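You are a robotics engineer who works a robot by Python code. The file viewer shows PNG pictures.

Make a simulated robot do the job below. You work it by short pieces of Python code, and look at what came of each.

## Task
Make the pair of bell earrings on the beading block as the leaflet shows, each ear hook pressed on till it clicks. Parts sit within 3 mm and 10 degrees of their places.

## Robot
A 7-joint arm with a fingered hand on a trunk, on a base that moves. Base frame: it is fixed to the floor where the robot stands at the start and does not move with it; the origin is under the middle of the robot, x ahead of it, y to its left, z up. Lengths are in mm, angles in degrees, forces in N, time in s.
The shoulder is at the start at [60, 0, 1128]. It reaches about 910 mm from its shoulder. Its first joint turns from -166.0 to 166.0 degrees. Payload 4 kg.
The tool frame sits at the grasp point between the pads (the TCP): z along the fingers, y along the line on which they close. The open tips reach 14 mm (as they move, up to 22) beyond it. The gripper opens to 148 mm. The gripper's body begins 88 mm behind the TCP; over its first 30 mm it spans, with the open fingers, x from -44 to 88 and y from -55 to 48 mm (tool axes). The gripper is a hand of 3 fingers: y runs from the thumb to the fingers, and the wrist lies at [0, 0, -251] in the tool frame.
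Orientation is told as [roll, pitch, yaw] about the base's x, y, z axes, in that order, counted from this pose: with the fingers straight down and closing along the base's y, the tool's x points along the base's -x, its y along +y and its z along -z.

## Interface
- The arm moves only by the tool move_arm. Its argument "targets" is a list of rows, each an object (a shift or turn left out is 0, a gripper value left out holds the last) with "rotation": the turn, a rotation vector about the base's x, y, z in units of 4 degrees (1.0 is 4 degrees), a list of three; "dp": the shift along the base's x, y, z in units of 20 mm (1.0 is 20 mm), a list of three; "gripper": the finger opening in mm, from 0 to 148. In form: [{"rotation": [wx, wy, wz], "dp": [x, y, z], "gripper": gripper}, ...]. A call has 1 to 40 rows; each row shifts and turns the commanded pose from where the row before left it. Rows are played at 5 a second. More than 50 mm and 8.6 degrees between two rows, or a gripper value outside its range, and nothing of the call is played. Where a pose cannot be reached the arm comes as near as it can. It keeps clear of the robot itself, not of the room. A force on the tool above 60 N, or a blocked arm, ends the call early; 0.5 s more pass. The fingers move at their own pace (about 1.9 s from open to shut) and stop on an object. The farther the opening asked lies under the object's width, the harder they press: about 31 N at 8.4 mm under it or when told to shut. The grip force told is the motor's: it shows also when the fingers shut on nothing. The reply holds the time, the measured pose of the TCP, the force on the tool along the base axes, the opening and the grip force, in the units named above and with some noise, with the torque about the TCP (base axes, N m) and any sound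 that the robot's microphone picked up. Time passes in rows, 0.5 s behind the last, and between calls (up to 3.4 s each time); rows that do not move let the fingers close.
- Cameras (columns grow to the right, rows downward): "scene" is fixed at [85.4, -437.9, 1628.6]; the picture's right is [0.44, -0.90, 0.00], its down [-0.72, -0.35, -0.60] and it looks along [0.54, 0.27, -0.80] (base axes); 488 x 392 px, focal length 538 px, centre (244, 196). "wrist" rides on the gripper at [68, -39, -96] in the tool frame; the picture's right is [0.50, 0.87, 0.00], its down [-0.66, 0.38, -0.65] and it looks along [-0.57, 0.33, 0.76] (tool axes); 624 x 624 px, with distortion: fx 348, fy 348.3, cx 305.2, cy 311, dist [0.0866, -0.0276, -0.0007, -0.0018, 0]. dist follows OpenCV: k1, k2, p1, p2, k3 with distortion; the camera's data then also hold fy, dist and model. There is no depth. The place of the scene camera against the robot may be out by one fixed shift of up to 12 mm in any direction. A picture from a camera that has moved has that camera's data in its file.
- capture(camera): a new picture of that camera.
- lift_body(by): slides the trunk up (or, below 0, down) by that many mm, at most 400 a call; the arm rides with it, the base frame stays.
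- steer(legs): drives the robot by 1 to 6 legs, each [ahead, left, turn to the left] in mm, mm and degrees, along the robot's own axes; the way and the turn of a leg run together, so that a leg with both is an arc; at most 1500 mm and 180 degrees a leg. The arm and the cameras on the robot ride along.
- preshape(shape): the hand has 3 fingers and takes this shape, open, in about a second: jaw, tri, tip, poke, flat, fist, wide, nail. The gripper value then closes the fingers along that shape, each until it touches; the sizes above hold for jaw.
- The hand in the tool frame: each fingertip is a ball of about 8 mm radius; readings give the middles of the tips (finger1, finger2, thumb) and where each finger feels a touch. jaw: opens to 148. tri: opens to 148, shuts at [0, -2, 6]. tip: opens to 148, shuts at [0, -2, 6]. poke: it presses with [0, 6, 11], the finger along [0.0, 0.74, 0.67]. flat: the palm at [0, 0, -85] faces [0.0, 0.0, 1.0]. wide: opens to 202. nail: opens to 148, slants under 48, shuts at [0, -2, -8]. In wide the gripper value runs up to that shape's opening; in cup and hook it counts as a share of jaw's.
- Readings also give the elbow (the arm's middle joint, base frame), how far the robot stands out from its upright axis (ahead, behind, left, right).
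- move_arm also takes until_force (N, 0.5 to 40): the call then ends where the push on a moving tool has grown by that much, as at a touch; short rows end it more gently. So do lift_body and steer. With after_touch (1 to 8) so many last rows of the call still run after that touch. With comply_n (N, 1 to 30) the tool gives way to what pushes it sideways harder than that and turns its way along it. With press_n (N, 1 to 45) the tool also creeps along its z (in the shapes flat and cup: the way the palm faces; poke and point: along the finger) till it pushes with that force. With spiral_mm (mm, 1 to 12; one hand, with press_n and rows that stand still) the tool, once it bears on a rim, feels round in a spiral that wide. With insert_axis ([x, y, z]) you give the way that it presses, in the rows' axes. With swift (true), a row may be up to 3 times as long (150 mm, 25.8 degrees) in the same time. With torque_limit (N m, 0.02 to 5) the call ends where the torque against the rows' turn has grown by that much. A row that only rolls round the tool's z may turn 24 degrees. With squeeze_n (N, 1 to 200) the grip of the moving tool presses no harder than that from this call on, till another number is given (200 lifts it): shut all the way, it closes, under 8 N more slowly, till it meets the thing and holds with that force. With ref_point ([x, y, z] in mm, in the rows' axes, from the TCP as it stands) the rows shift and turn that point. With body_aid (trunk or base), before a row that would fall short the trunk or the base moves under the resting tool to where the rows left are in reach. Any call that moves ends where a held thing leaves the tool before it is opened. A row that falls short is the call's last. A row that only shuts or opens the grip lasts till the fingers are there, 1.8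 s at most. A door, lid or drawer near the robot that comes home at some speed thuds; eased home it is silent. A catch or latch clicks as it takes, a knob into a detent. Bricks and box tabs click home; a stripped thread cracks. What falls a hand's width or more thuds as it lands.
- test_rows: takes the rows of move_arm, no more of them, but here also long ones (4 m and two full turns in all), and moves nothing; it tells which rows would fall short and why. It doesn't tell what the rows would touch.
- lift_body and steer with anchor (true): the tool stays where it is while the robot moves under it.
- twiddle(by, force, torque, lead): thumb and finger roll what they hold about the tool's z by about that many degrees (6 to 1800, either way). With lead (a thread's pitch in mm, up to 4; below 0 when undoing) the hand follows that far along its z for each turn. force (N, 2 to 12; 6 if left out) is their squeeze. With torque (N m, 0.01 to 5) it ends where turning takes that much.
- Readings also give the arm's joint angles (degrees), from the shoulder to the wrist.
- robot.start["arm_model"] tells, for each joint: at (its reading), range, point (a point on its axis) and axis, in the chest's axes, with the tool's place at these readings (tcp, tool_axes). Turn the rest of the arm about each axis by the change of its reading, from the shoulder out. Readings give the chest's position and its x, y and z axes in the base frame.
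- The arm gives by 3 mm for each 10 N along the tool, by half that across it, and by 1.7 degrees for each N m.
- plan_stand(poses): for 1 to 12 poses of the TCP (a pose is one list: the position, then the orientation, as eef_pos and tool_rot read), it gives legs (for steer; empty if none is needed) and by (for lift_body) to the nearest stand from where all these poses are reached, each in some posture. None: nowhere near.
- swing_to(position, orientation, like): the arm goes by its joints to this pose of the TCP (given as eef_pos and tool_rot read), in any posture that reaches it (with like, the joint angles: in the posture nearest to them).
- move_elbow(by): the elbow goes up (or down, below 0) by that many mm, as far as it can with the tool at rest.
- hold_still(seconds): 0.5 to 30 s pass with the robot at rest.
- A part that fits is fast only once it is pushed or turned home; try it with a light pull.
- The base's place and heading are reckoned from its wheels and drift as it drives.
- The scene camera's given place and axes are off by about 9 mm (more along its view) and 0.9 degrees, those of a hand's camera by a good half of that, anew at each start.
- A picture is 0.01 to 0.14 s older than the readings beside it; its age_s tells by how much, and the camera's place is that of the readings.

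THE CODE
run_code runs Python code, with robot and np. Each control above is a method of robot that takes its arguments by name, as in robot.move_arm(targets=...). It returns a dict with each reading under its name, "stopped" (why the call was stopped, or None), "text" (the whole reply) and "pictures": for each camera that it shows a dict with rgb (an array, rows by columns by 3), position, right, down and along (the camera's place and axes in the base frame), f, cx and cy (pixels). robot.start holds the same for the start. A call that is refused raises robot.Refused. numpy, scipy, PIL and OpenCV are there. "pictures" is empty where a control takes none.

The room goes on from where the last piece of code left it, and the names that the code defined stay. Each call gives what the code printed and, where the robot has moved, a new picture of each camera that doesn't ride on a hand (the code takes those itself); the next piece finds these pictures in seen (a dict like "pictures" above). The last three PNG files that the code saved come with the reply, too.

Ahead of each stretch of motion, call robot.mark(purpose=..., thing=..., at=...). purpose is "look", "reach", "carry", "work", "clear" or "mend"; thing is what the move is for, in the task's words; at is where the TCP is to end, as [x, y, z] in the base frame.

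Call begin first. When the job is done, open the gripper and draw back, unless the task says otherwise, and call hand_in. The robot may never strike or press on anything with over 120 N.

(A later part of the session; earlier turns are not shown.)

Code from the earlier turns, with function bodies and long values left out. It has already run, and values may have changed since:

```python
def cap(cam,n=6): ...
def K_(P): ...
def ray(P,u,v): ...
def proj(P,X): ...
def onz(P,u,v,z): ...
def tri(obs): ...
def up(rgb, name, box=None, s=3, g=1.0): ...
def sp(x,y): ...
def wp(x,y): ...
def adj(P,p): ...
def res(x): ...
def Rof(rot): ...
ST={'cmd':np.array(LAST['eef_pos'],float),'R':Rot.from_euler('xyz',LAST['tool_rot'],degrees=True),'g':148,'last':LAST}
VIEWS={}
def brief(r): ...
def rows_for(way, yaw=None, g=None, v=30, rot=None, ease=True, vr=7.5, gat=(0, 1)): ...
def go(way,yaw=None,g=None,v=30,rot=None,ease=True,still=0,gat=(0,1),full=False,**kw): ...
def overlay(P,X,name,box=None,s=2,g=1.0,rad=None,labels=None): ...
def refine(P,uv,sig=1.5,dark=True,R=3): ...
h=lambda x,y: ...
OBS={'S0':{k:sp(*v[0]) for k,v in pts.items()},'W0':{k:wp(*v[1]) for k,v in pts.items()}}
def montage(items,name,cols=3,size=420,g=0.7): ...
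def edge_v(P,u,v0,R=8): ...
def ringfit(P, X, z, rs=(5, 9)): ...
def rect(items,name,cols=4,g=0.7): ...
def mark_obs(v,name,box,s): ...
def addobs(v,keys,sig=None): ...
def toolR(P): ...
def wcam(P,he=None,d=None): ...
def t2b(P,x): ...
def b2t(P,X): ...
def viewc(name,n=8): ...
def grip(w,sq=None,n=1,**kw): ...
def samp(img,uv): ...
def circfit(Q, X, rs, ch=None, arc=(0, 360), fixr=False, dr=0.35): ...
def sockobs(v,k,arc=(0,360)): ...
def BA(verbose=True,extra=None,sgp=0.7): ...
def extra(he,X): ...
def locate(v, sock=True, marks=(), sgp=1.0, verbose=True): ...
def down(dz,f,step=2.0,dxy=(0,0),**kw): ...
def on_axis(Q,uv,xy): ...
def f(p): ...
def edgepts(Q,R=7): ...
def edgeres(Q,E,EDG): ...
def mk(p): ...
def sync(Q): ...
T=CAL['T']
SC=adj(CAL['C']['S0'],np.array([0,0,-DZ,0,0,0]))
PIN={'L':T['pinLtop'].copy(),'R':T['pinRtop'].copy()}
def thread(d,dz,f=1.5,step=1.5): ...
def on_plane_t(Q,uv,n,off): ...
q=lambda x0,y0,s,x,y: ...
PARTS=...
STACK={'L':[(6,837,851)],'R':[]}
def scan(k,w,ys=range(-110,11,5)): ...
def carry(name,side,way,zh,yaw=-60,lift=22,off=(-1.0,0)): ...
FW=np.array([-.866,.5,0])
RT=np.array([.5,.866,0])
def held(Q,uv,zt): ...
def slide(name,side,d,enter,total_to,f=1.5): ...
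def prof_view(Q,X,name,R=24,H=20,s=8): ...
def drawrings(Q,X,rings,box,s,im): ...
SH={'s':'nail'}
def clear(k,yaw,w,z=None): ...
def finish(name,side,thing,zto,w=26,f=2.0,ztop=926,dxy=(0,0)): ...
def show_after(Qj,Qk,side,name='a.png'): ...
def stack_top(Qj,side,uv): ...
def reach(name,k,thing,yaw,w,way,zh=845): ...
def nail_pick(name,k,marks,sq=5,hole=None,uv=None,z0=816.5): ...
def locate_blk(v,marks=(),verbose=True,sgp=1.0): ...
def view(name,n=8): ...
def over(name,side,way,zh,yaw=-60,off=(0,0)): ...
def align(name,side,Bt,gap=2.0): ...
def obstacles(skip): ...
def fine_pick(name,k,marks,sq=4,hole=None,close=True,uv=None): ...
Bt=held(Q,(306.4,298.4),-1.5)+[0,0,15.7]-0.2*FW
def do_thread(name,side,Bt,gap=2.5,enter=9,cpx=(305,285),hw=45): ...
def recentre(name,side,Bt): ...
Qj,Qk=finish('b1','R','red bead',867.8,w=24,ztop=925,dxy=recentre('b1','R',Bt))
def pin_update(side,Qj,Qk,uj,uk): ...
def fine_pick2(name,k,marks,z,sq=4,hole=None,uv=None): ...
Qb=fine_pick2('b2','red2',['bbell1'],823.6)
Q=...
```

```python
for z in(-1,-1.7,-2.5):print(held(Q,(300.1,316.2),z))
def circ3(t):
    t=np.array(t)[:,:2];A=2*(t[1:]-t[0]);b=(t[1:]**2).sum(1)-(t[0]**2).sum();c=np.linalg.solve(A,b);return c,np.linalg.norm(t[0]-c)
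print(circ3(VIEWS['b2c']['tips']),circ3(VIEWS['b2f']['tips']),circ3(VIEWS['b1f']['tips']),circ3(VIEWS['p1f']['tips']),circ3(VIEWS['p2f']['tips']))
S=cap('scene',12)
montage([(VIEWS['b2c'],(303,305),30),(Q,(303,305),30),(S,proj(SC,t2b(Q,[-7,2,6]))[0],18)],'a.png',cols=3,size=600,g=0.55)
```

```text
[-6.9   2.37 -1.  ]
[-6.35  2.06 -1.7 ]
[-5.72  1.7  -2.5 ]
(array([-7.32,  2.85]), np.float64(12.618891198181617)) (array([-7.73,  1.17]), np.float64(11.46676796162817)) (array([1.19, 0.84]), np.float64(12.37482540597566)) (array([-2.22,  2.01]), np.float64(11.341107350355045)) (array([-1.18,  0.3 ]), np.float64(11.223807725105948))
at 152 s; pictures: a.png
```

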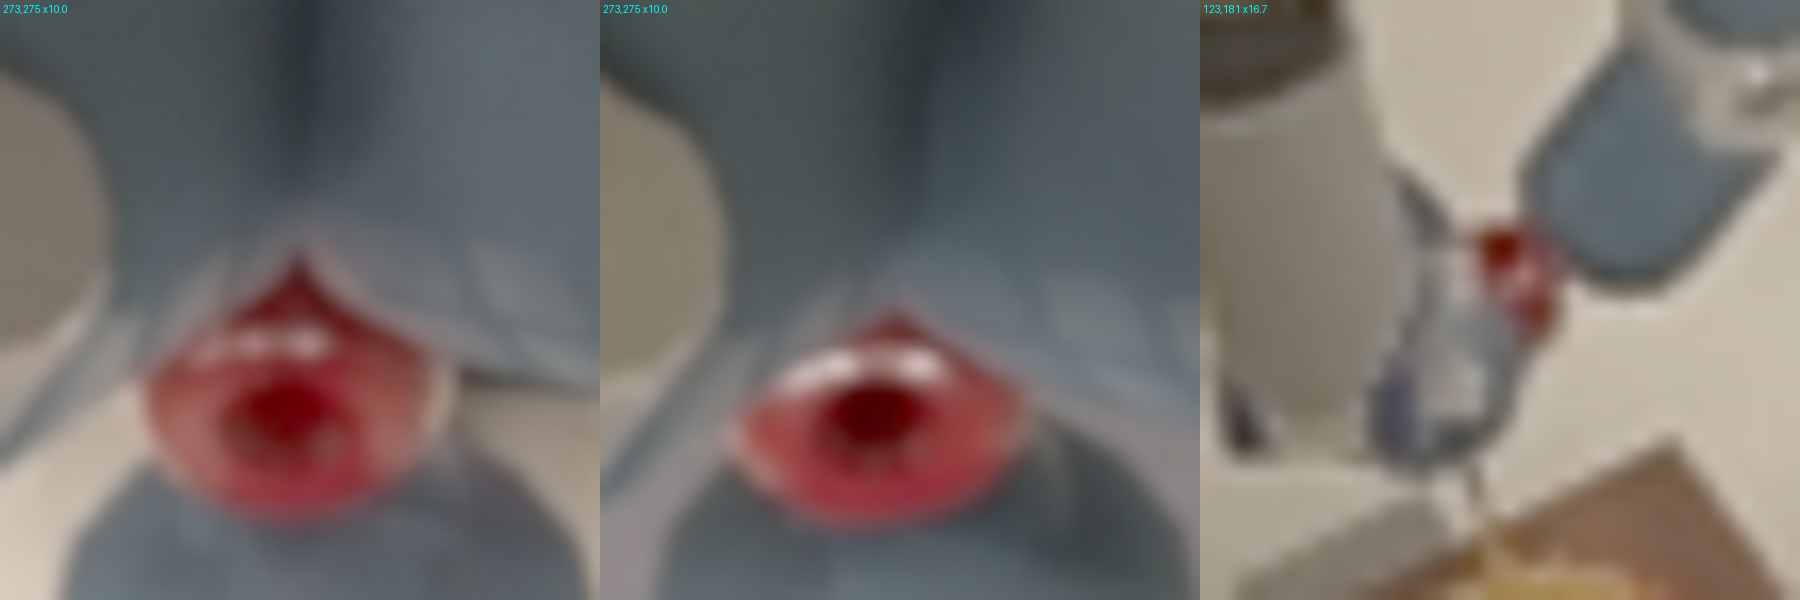

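```python
Bt=held(Q,(300.1,316.2),-1.7)+[0,0,15.7]+0.6*FW-0.4*RT;print(Bt)
r=do_thread('b2','L',Bt,cpx=(303,295))
```

```text
[-7.07  2.01 14.  ]
shift [-5.12  5.64 -2.93]
t 152.7 pos [478.3, -48.1, 917.9] rot [0.0, -0.1, -59.8] F [0.1, -0.9, -0.5] w 3.9 ff 4.1 stop None
b2fx blk true [478.23 -49.2  918.38] -cmd [0.55 0.57 0.17] n {'far': 38, 'left': 24, 'near': 67, 'right': 24} med 0.14
rest [-0.52 -0.56 -2.66] [[3.6, 2.9, 5.6], [-16.2, 8.9, 4.1], [0.0, -7.3, 5.7]]
t 154.1 pos [477.7, -50.1, 909.4] rot [0.0, 0.1, -59.9] F [1.0, 0.7, -0.6] w 3.9 ff 4.2 stop None [[3.6, 2.9, 5.6], [-16.2, 8.9, 4.1], [0.0, -7.3, 5.7]] [[-2.4, 3.3, 7.0], [-11.7, 5.6, 6.7], [-3.9, -2.2, 5.9]] []
b2h blk true [477.83 -49.67 910.04] -cmd [0.03 0.   0.66] n {'far': 29, 'left': 24, 'near': 66, 'right': 20} med 0.16
pin in tool [-7.12  1.86  8.3 ]
[[298.72 298.59]]
at 154 s; pictures: scene, a.png
```

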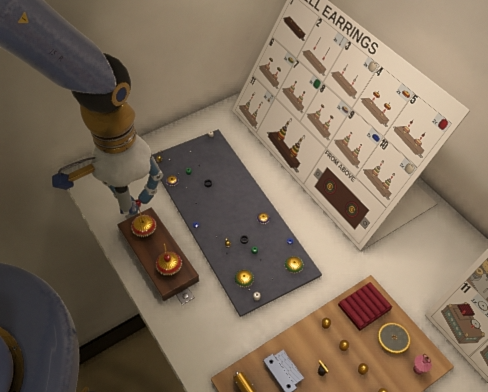

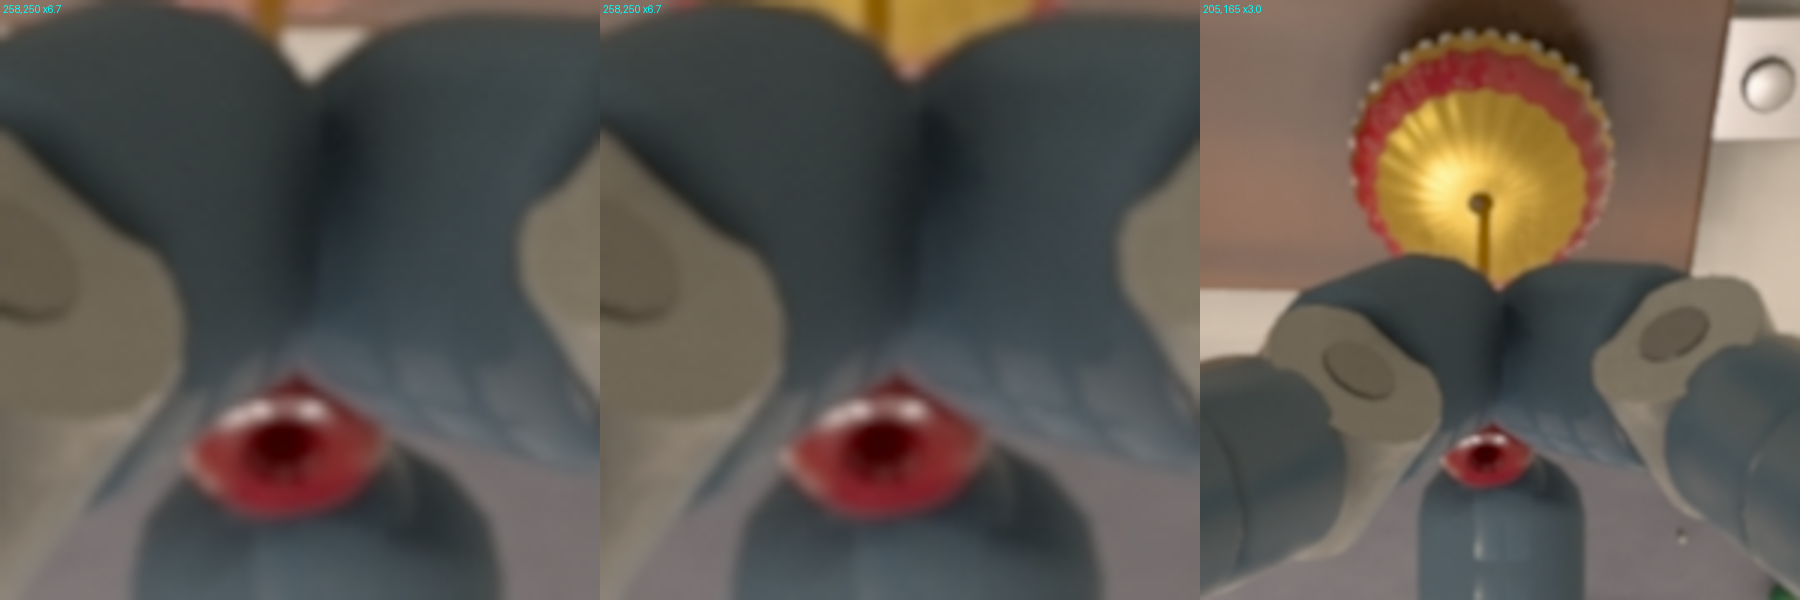

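```python
Bt=Bt+0.6*RT
dxy=recentre('b2','L',Bt)
r=thread(dxy,14,2.0,4.75);Q=viewc('b2m',4)
montage([(Q,(303,305),45)],'b.png',cols=1,size=540)
if not r['stopped']:
    Qj,Qk=finish('b2','L','red bead',867.8,w=34,ztop=925)
    if Qj: show_after(Qj,Qk,'L');STACK['L'].append((6,853,870))
```

```text
t 155.2 pos [477.3, -49.6, 894.9] rot [0.0, 0.0, -59.7] F [0.1, 0.9, -0.1] w 3.9 ff 4.0 stop None [[3.6, 2.9, 5.6], [-16.2, 8.9, 4.1], [0.0, -7.3, 5.7]] [[-2.1, 3.0, 7.3], [-11.3, 6.6, 6.3], [-3.4, -2.4, 7.3]] []
t 156.8 pos [477.1, -50.9, 867.4] rot [0.0, 0.0, -59.7] F [0.7, -0.7, 0.2] w 3.9 ff 4.1 stop None [[3.6, 2.9, 5.6], [-16.2, 8.9, 4.1], [0.0, -7.3, 5.7]] [[-2.2, 3.4, 6.8], [-12.0, 6.0, 6.8], [-4.1, -2.1, 5.8]] []
t 158.5 pos [477.2, -51.0, 867.6] rot [0.0, 0.1, -59.8] F [-0.6, -0.7, 0.6] w 34.6 ff 0.0 stop None [[22.4, 13.0, 5.8], [-22.7, 13.2, 6.6], [0.1, -25.4, 6.3]] []
b2j blk true [476.66 -50.32 867.41] -cmd [-0.9  -0.19 -0.39] n {'far': 22, 'left': 12, 'near': 50, 'right': 0} med 0.18
t 159.6 pos [483.8, -54.2, 925.6] rot [0.0, 0.0, -59.8] F [0.4, -0.8, 0.2] w 33.3 ff 0.1 stop None
b2k blk true [483.33 -53.95 925.26] -cmd [0.33 0.91 0.26] n {'far': 43, 'left': 20, 'near': 67, 'right': 24} med 0.16
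at 160 s; pictures: scene, b.png, a.png
```

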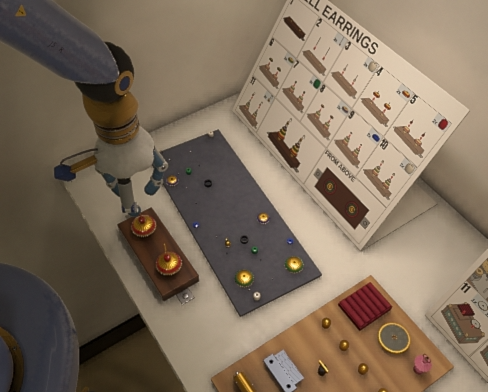

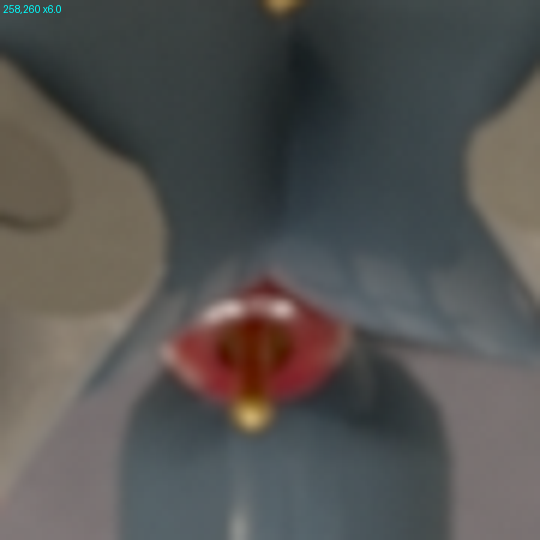

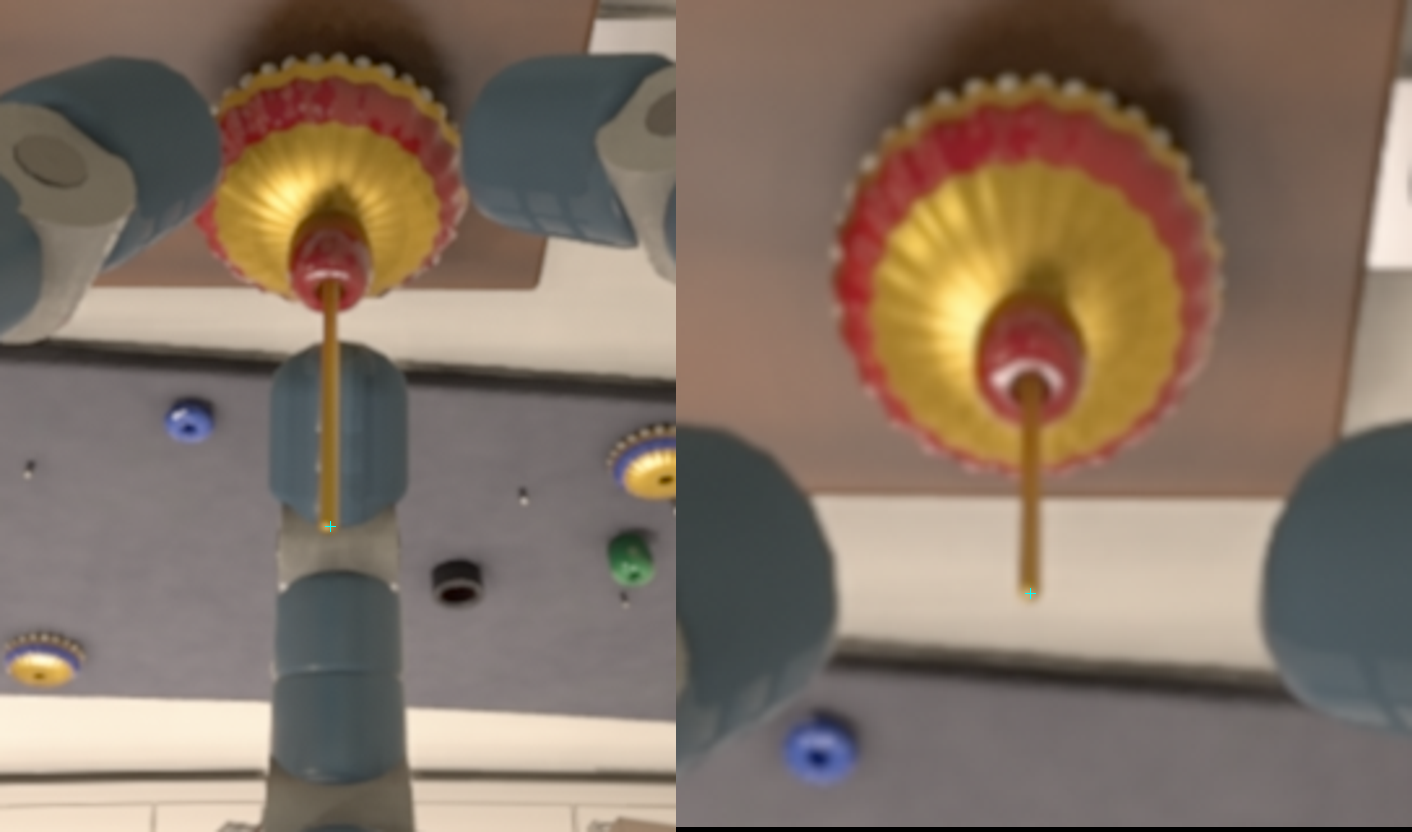

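```python
MC=[T[k][:2] for k in('matNR','matFR','matFL','matNL')]
def matd(p):
    d=[]
    for i in range(4):
        a,b=MC[i],MC[(i+1)%4];e=(b-a)/np.linalg.norm(b-a);d.append(e[0]*(p-a)[1]-e[1]*(p-a)[0])
    return min(d)
def edge_margin(k,yaw,w):
    X=PARTS[k][0][:2];return round(float(min(matd(X+(8+w/2)*np.array([np.cos(np.radians(a+yaw)),np.sin(np.radians(a+yaw))])) for a in(30,150,270))),1)
def scan(k,w,ys=range(-110,11,10)): print(SH['s'],k,w,[(y,)+clear(k,y,w)+(edge_margin(k,y,w),) for y in ys])
SH['s']='nail'
scan('gbell1',42,range(-110,11,5));scan('gbell2',43)
print({k:round(matd(v[0][:2]),1) for k,v in PARTS.items()})
print(stack_top(Qj,'L',(175+329/2.6-.5,200+295/2.6-.5)))
```

```text
nail gbell1 42 [(-110, 7.0, 'hook1', 8.7), (-105, 3.2, 'hook1w', 9.5), (-100, 0.1, 'hook1w', 10.5), (-95, -1.1, 'hook1w', 11.6), (-90, 0.2, 'hook1w', 13.0), (-85, 3.4, 'hook1w', 14.6), (-80, 7.5, 'hook1w', 16.3), (-75, 12.0, 'hook1w', 18.1), (-70, 9.8, 'pearl1', 20.2), (-65, 6.4, 'pearl1', 22.1), (-60, 3.0, 'pearl1', 19.9), (-55, -0.4, 'pearl1', 17.9), (-50, -3.9, 'pearl1', 16.1), (-45, -7.3, 'pearl1', 14.4), (-40, -10.0, 'pearl1', 12.9), (-35, -10.0, 'pearl1', 11.5), (-30, -10.0, 'pearl1', 10.3), (-25, -10.0, 'pearl1', 9.4), (-20, -7.0, 'pearl1', 8.6), (-15, -3.6, 'pearl1', 8.1), (-10, -0.4, 'green1', 7.8), (-5, 3.0, 'green1', 7.7), (0, 6.7, 'pearl1', 7.8), (5, 9.7, 'hook1', 8.1), (10, 7.0, 'hook1', 8.7)]
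nail gbell2 43 [(-110, -2.6, 'blue1', 12.1), (-100, 1.7, 'blue1', 8.8), (-90, 7.9, 'blue1', 6.3), (-80, 14.7, 'blue1', 4.6), (-70, 11.0, 'green1', 3.7), (-60, 6.6, 'green1', 3.7), (-50, 6.6, 'green1', 4.6), (-40, 11.0, 'green1', 6.4), (-30, 9.7, 'blue1', 6.9), (-20, 3.3, 'blue1', 7.8), (-10, -1.8, 'blue1', 9.5), (0, -3.4, 'blue1', 12.1), (10, -2.6, 'blue1', 12.1)]
{'pearl1': np.float64(13.9), 'pearl4': np.float64(13.1), 'gbell1': np.float64(36.7), 'gbell2': np.float64(33.1), 'bbell1': np.float64(31.8), 'bbell2': np.float64(15.8), 'green1': np.float64(78.2), 'green2': np.float64(52.8), 'blue1': np.float64(14.3), 'blue2': np.float64(11.6), 'hook1': np.float64(43.0), 'hook2': np.float64(15.0)}
[482.86 -55.1  866.06]
at 160 s; pictures: none, as the robot has not moved
```

```python
X=PARTS['gbell1'][0];robot.mark(purpose='reach',thing='middle green bell',at=[float(X[0]),float(X[1]),811])
r=robot.preshape(shape='nail');ST['last']=r;SH['s']='nail'
r=go([[492,-100,932],[492,-190,930],[X[0]+1,X[1]+6,915]],yaw=-73,g=43,v=26,squeeze_n=200);print(r['fingertips'])
r=go([[X[0],X[1],895],[X[0],X[1],846]],v=25,still=1);print(r['fingertips'])
Q=viewc('g1a')
overlay(Q,[T[k] for k in('bbell1','gbell1','gbell2','pearl1','green1')],'a.png',None,2,0.8)
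```

```text
t 163.0 pos [482.2, -248.2, 914.3] rot [0.3, 0.1, -72.8] F [1.5, 0.3, 0.8] w 39.5 ff 0.0 stop None
[[21.7, 13.6, -10.5], [-22.5, 13.2, -10.0], [0.1, -30.1, -6.5]]
t 164.4 pos [481.6, -252.5, 846.1] rot [0.3, 0.1, -72.8] F [-0.4, 0.4, -0.6] w 41.6 ff 0.1 stop None
[[25.4, 15.3, -8.4], [-24.7, 14.9, -7.6], [0.7, -29.9, -7.9]]
at 164 s; pictures: scene, a.png
```

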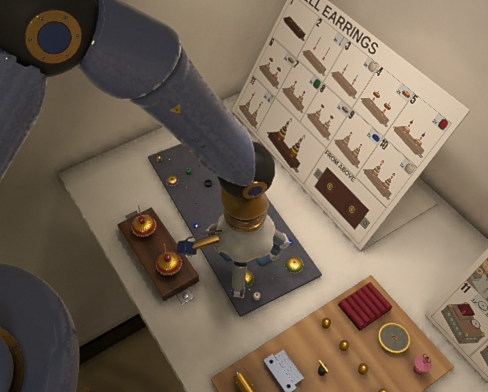

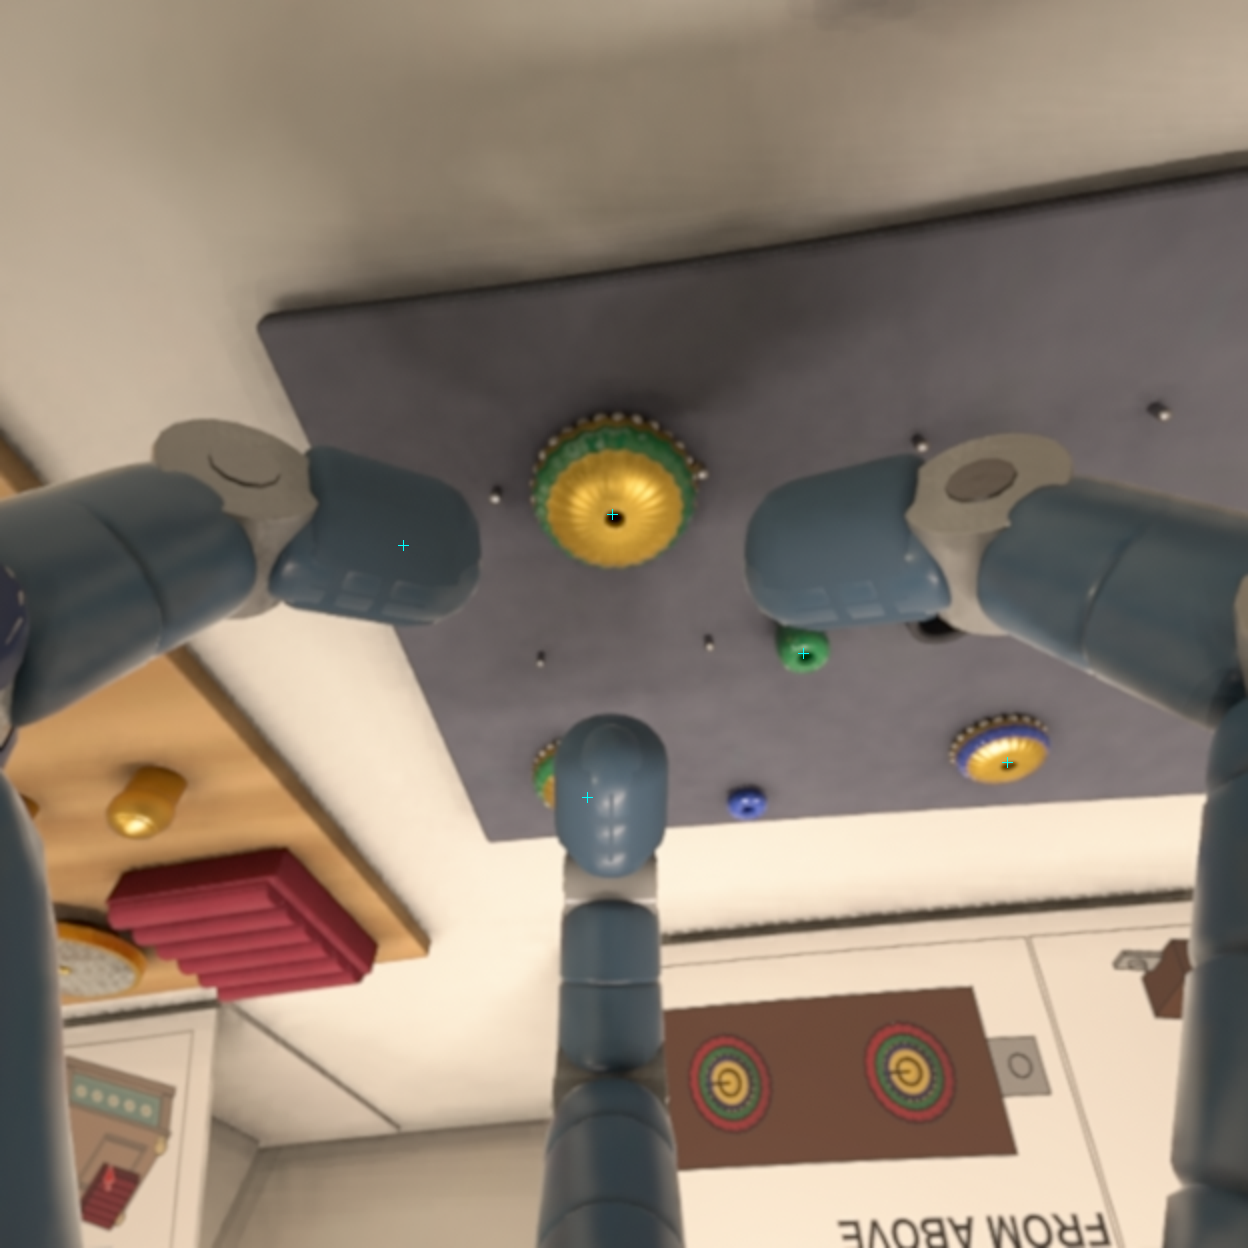

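```python
Qb=nail_pick('g1','gbell1',['bbell1','green1'],z0=813.5)
robot.mark(purpose='carry',thing='middle green bell',at=[437.8,-133,857])
r=go(ST['cmd']+[0,0,24],v=10);print(r['fingertips'],r.get('touch'))
Qd=viewc('g1d',4)
montage([(Qb,(305,300),75),(Qd,(305,300),75)],'a.png',cols=2,size=750)
```

```text
g1a d [-0.84  0.2  -0.43 -0.    0.01  0.04] true [ 480.76 -252.3   845.67] true-cmd [-0.88 -0.8  -0.33] {'bbell1': 0.4, 'green1': 0.4, 'gbell1': 0.1}
part at [ 481.6  -251.47  822.54] moved [-0.04  0.03  0.  ]
t 165.5 pos [482.2, -250.3, 813.4] rot [0.3, 0.1, -72.8] F [-0.1, -0.6, 0.1] w 41.6 ff 0.1 stop None
t 167.1 pos [483.0, -251.9, 808.4] rot [0.3, 0.0, -72.8] F [-0.5, 0.1, 0.4] w 42.3 ff 0.1 stop stopped in row 6: the force on the tool changed by as m
['fingertips: [[25.4, 15.3, -8.4], [-24.7, 14.9, -7.6], [0.7, -29.9, -7.9]]', 'touch: [-, [-21.5, 11.4, -0.8], [0.0, -30.0, 0.3]]']
g1b d [-0.1   0.35 -0.71  0.   -0.    0.04] true [ 482.9  -251.55  807.69] true-cmd [ 1.3  -0.08 -0.71] {'bbell1': 0.4, 'green1': 1.2, 'gbell1': 0.2}
in tool [  0.47  -1.16 -14.86]
t 169.1 pos [482.7, -250.6, 807.2] rot [0.3, 0.1, -72.8] F [0.3, 1.0, 1.5] w 29.7 ff 4.7 stop None [[18.8, 11.3, -8.7], [-18.1, 10.9, -9.6], [0.0, -22.5, -9.0]] [[13.5, 11.9, -3.6], [-15.1, 6.0, -2.6], [0.5, -16.7, -2.9]]
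t: 170.3
eef_pos: [481.9, -251.6, 821.0]
tool_rot: [0.3, 0.1, -72.8]
contact_force: [0.0, 0.9, 0.3]
wrist_torque: [0.0, 0.01, -0.02]
gripper_width: 16.2
finger_force: 0.0
shape: nail
fingertips: [[13.0, 7.4, -8.0], [-13.0, 7.9, -7.7], [-0.4, -16.6, -9.9]]
joint angles: [22.7, 42.4, -9.8, 114.3, 16.5, 24.5, -62.4]
elbow: [353.3, -144.4, 1349.8]
joints allow a turn about the tool's z of: [280.0, -180.0]
trunk travel left (down, up): [-563.0, 27.0]
robot x, y, heading: [66.3, -36.3, -0.1]
stands out: [475.0, 334.0, 325.0, 317.0]
chest position: [65.3, -39.0, 1127.8]
chest axes: [[1.0, -0.0014, -0.0001], [0.0014, 1.0, 0.0], [0.0001, 0.0, 1.0]]
stopped in row 4: the held thing left the tool; the commanded pose is now the measured one
[[13.0, 7.4, -8.0], [-13.0, 7.9, -7.7], [-0.4, -16.6, -9.9]] None
at 170 s; pictures: scene, a.png
```

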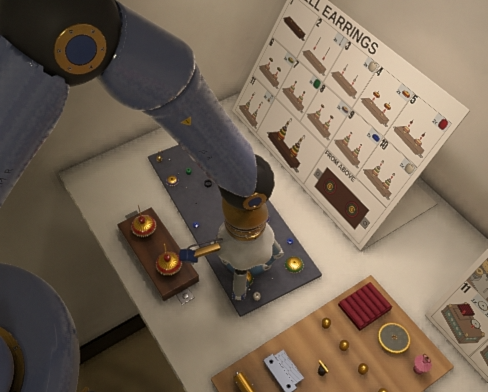

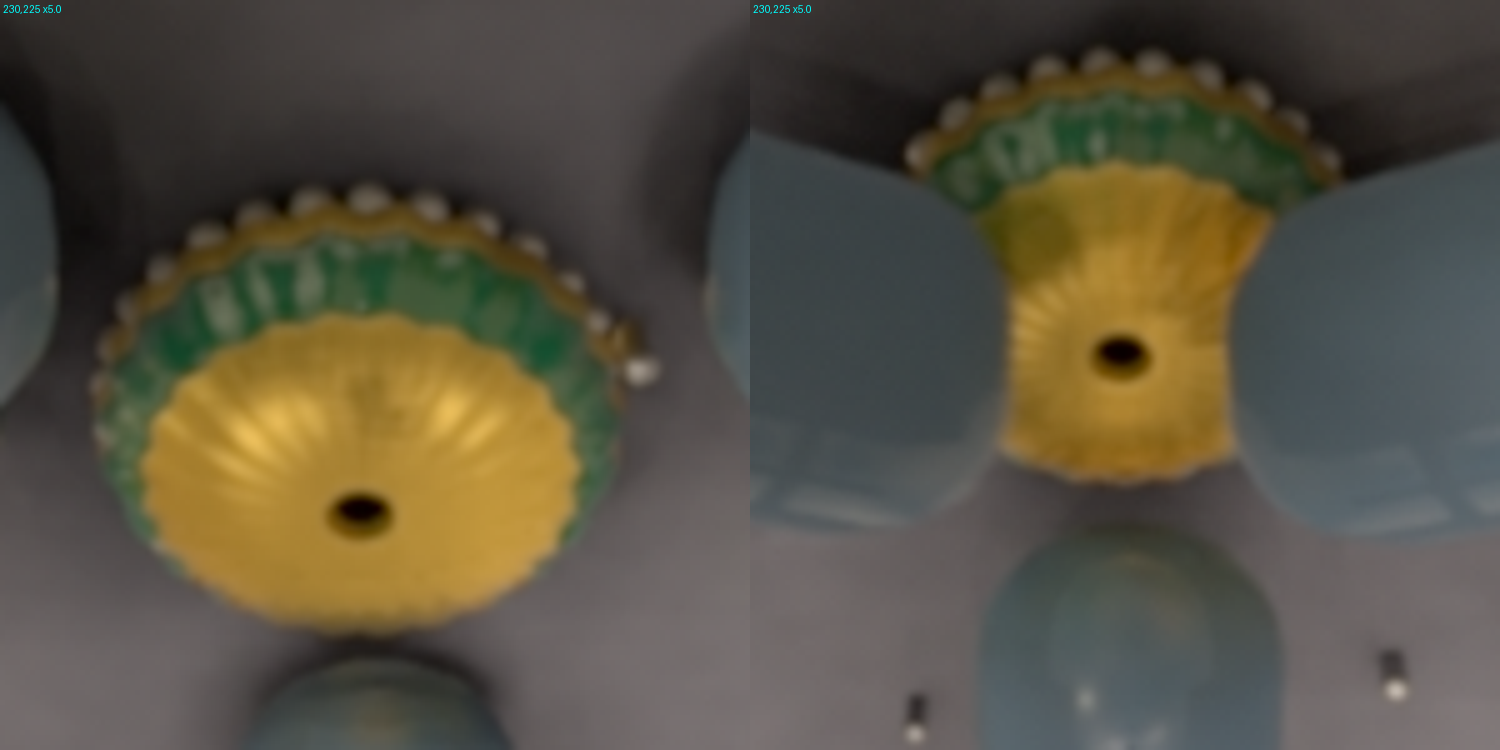

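```python
robot.mark(purpose='mend',thing='middle green bell',at=[481.6,-251.5,809.5])
r=grip(43)
view('g2a');addobs('g2a',['bbell1','green1']);Q=locate('g2a');sync(Q)
uv=refine(Q,proj(Q,T['gbell1'])[0],3.3,True,9);X=onz(Q,*uv,T['gbell1'][2]);print(X,X-T['gbell1']);T['gbell1']=X
r=go([X[0],X[1],809.6],yaw=-73,v=6,still=1);print(r['fingertips'],r.get('touch'))
view('g2b');addobs('g2b',['bbell1','gbell1']);Qb=locate('g2b');print(b2t(Qb,X))
r=grip(0,5,3)
Qc=viewc('g2c',4)
montage([(VIEWS['g1c'],(305,300),75),(Qb,(305,300),75),(Qc,(305,300),75)],'a.png',cols=3,size=600)
```

```text
t 171.2 pos [481.9, -251.6, 821.0] rot [0.3, 0.1, -72.8] F [0.1, 0.4, -0.4] w 46.4 ff 0.0 stop None [[25.2, 15.6, -7.7], [-25.3, 14.4, -8.1], [-0.1, -30.0, -7.7]] []
g2a d [-0.74 -0.1   0.88  0.   -0.01  0.01] true [ 481.16 -251.7   821.88] true-cmd [-0.74 -0.1   0.88] {'bbell1': 0.1, 'green1': 0.1}
[ 480.1  -250.85  822.54] [-1.54  0.65  0.  ]
t 172.4 pos [480.3, -252.0, 809.4] rot [0.3, 0.1, -72.8] F [0.2, 0.0, 0.5] w 41.9 ff 0.0 stop None
[[25.2, 15.6, -7.7], [-26.3, 15.4, -8.3], [0.2, -29.3, -7.9]] None
g2b d [-0.78  1.52  0.52  0.   -0.01  0.  ] true [ 479.52 -250.48  809.92] true-cmd [-0.58  0.37  0.32] {'bbell1': 0.1, 'gbell1': 0.0}
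[ -0.5    0.49 -12.62]
t 173.9 pos [480.2, -252.1, 809.5] rot [0.3, 0.1, -72.8] F [-0.9, -0.7, 0.4] w 26.4 ff 3.9 stop None [[18.0, 9.4, -7.8], [-16.9, 9.6, -8.6], [-0.1, -22.0, -8.3]] ['touch: [[13.6, 7.2, -1.3], [-11.5, 8.6, -0.4], [1.8, -17.1, -1.3]]']
at 174 s; pictures: scene, a.png
```

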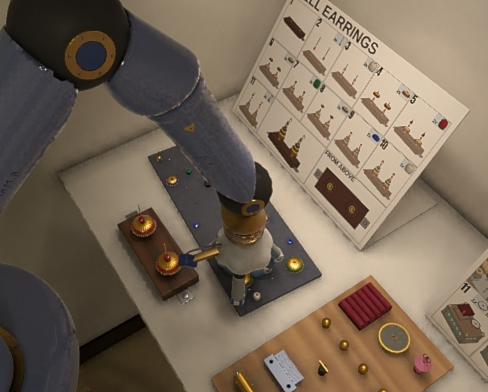

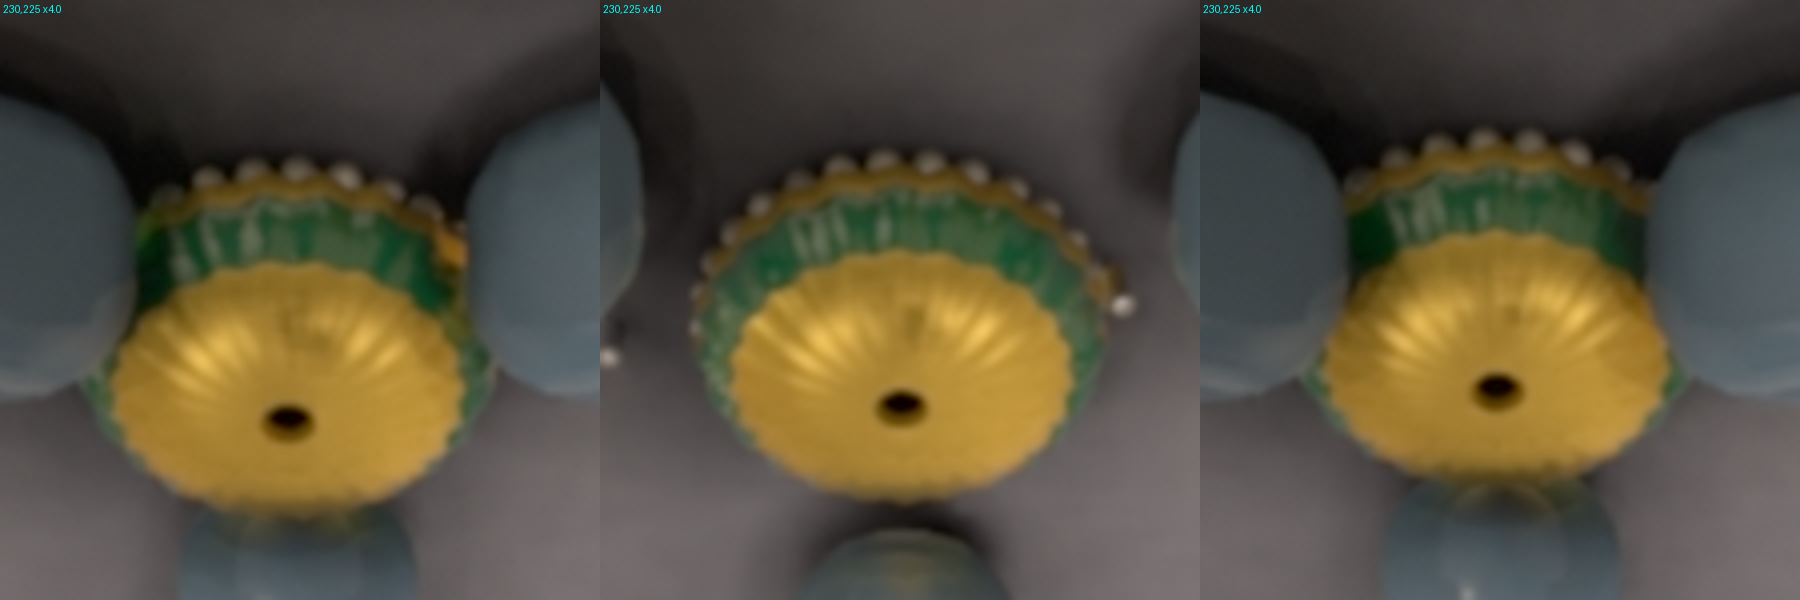

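```python
robot.mark(purpose='carry',thing='middle green bell',at=[437.8,-133,857])
r=go(ST['cmd']+[0,0,22],v=10);print(r['fingertips'],r.get('touch'))
Qd=viewc('g2d',4)
montage([(Qc,(305,300),75),(Qd,(305,300),75)],'a.png',cols=2,size=750)
```

```text
t 175.1 pos [480.9, -251.6, 831.8] rot [0.3, 0.1, -72.8] F [0.4, 0.0, 0.0] w 26.1 ff 3.5 stop None
[[18.0, 9.4, -7.8], [-16.9, 9.6, -8.6], [-0.1, -22.0, -8.3]] [[14.8, 7.8, -1.6], [-12.2, 9.6, -0.9], [2.9, -16.5, -0.9]]
at 175 s; pictures: scene, a.png
```

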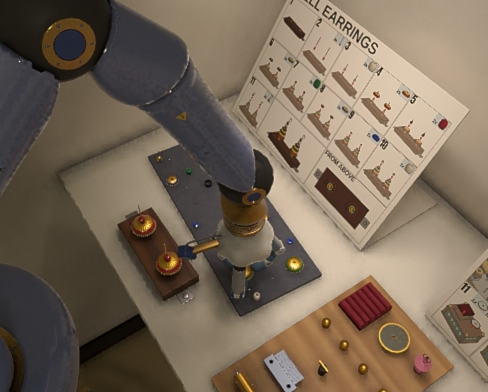

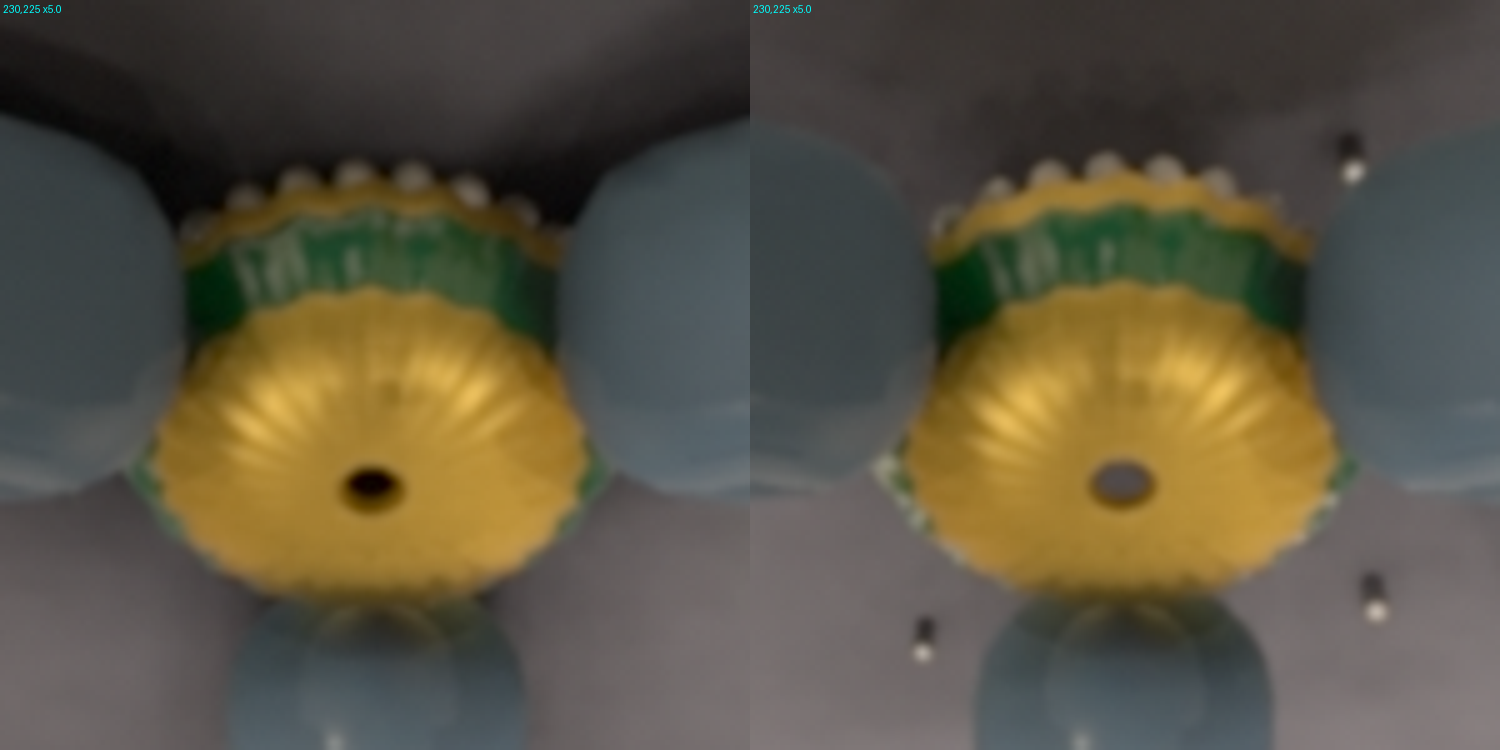

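```python
PARTS.pop('gbell1');c=ST['cmd'].copy()
Q=over('g2','R',[[c[0]-2,c[1]+8,880],[464,-200,911]],907,off=(1.2,-0.5))
montage([(Q,(305,300),75),(Q,(304,321),15)],'a.png',cols=2,size=750)
```

```text
t 177.4 pos [439.8, -133.5, 906.1] rot [-0.1, 0.3, -60.0] F [0.1, -1.2, -0.2] w 25.8 ff 5.0 stop None
[[18.1, 8.3, -9.1], [-16.9, 9.6, -8.6], [-0.1, -22.0, -8.3]] [[13.8, 6.3, -1.1], [-12.4, 9.3, -0.5], [3.0, -16.9, -0.1]]
g2f blk true [ 438.98 -133.54  906.8 ] -cmd [ 0.01 -0.07 -0.2 ] n {'far': 18, 'left': 20, 'near': 54, 'right': 25} med 0.06
pin in tool [ 1.08 -0.76  5.08] [[303.95 285.13]]
at 177 s; pictures: scene, a.png
```

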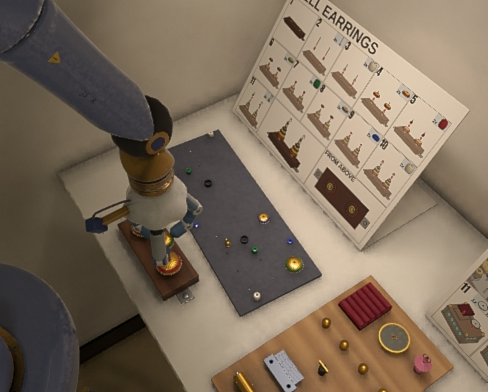

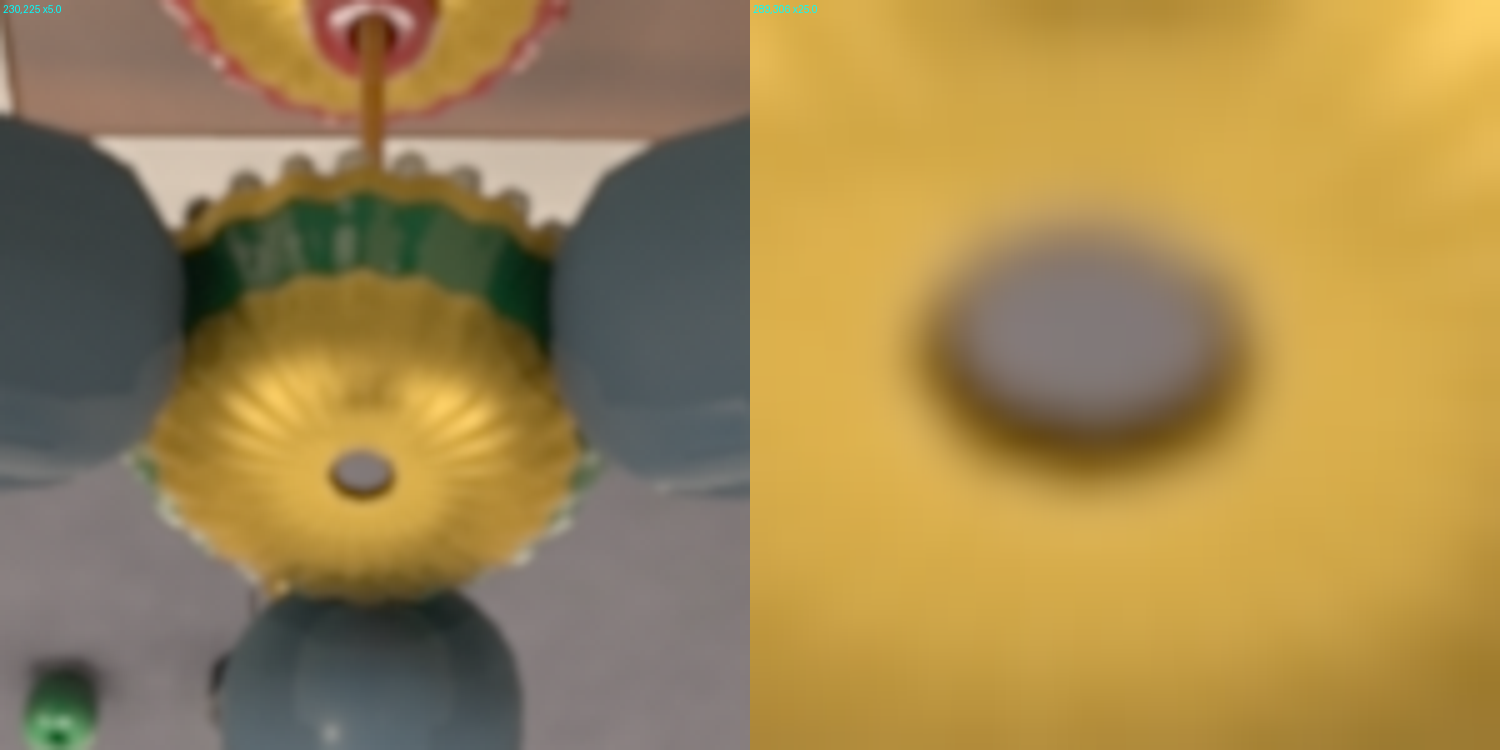

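```python
Bt=held(Q,(302.0,319.5),-12.1);print(Bt)
r=do_thread('g2','R',Bt,gap=3.5,enter=8,cpx=(303,322),hw=21)
```

```text
[  0.97  -1.41 -12.1 ]
shift [  0.45   0.47 -13.68]
t 178.1 pos [440.1, -134.0, 892.9] rot [-0.1, -0.1, -59.9] F [0.1, 0.0, -0.3] w 25.8 ff 4.9 stop None
g2fx blk true [ 439.61 -133.37  892.82] -cmd [ 0.18 -0.3  -0.3 ] n {'far': 1, 'left': 14, 'near': 49, 'right': 22} med 0.08
rest [-0.15  0.23 -3.2 ] [[17.7, 9.5, -8.8], [-16.9, 9.6, -8.6], [-0.1, -22.0, -8.3]]
t 179.7 pos [441.3, -132.4, 886.0] rot [-0.1, -0.2, -59.9] F [0.1, -0.5, -0.6] w 24.8 ff 4.7 stop None [[18.3, 8.9, -8.7], [-16.7, 8.5, -8.0], [-0.1, -22.0, -8.3]] [[14.0, 6.7, -0.6], [-11.4, 7.9, -0.2], [2.7, -16.9, 0.2]] []
g2h blk true [ 440.52 -132.79  885.07] -cmd [1.04 0.38 0.25] n {'far': 0, 'left': 11, 'near': 47, 'right': 20} med 0.06
pin in tool [  1.16  -2.52 -16.65]
[[298.92 328.43]]
at 180 s; pictures: scene, a.png
```

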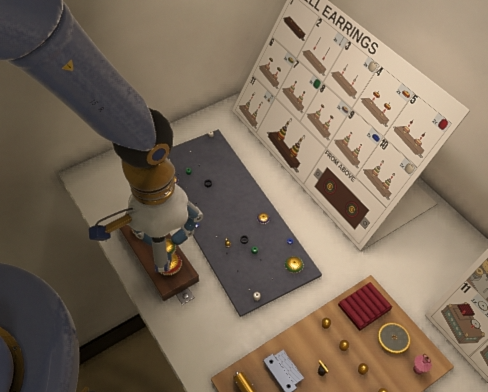

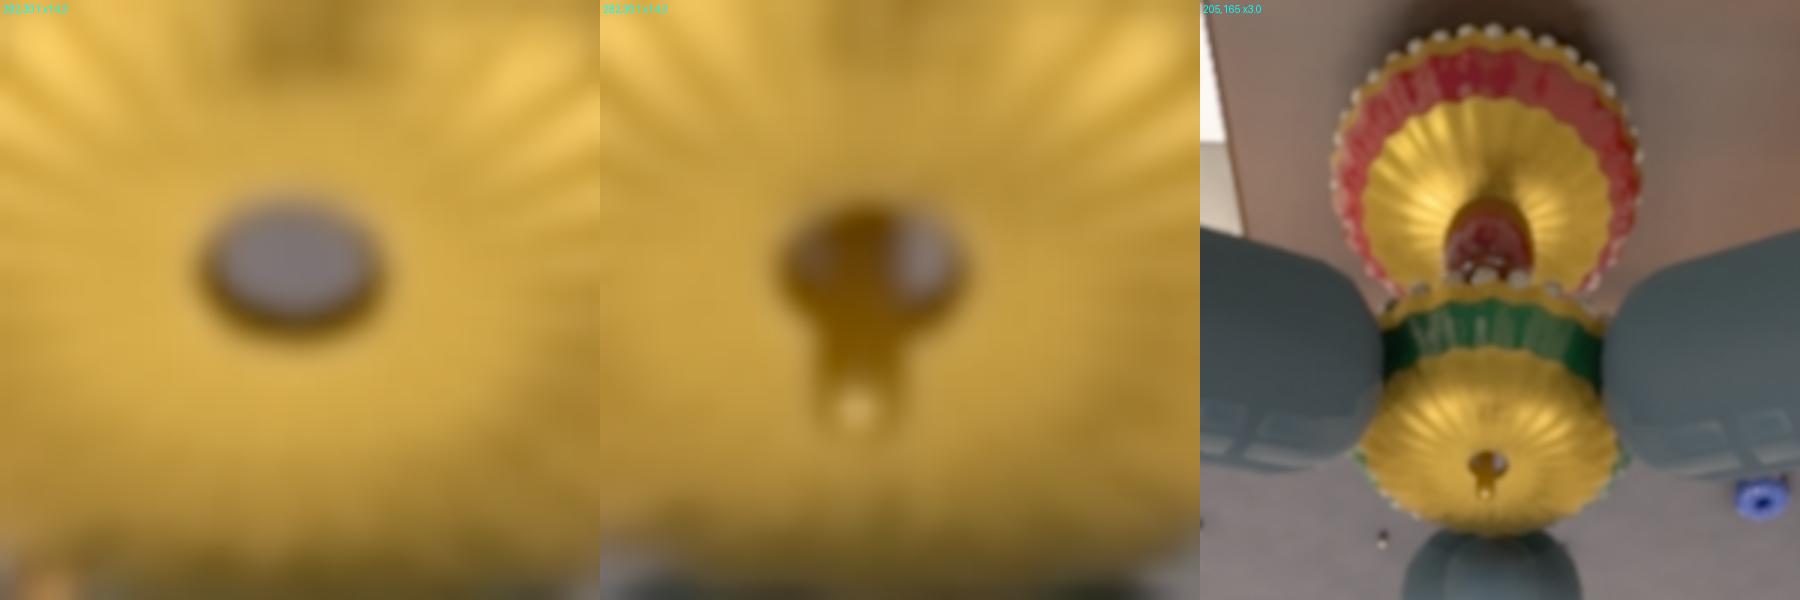

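```python
Qj,Qk=finish('g2','R','middle green bell',855.8,w=43,ztop=913,dxy=recentre('g2','R',Bt))
if Qj:
    show_after(Qj,Qk,'R');STACK['R'].append((16.5,855,870))
    Q=reach('g3','gbell2','middle green bell',-80,43,[[475,-200,914],[525,-285,885]],zh=840)
    overlay(Q,[T[k] for k in('gbell2','bbell1','blue1','green1','pearl1')],'b.png',None,2,0.8)
```

```text
t 181.5 pos [439.3, -133.1, 856.8] rot [-0.1, -0.2, -59.9] F [-0.1, 0.2, -0.7] w 25.4 ff 5.0 stop None [[19.2, 9.1, -8.7], [-16.7, 8.5, -8.0], [-0.1, -22.0, -8.3]] [[14.6, 6.3, -0.9], [-10.3, 8.4, -0.9], [2.6, -17.3, 0.0]] []
t 182.7 pos [439.2, -133.0, 856.9] rot [-0.1, -0.2, -59.9] F [-0.4, -0.6, 0.1] w 45.9 ff 0.0 stop None [[25.4, 14.4, -7.9], [-25.0, 13.8, -8.3], [0.3, -30.3, -7.9]] []
g2j blk true [ 439.57 -132.93  855.76] -cmd [-0.21  0.12 -0.04] n {'far': 12, 'left': 0, 'near': 45, 'right': 11} med 0.12
t 183.7 pos [437.4, -133.5, 914.3] rot [0.0, -0.2, -59.9] F [0.6, -1.0, -0.3] w 45.9 ff 0.0 stop None
g2k blk true [ 437.95 -133.3   912.7 ] -cmd [ 0.18 -0.32 -0.3 ] n {'far': 28, 'left': 19, 'near': 62, 'right': 26} med 0.08
t 186.0 pos [543.7, -315.6, 841.6] rot [-0.2, -0.2, -80.0] F [0.2, 0.1, 0.0] w 45.9 ff 0.0 stop None
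at 186 s; pictures: scene, a.png, b.png
```

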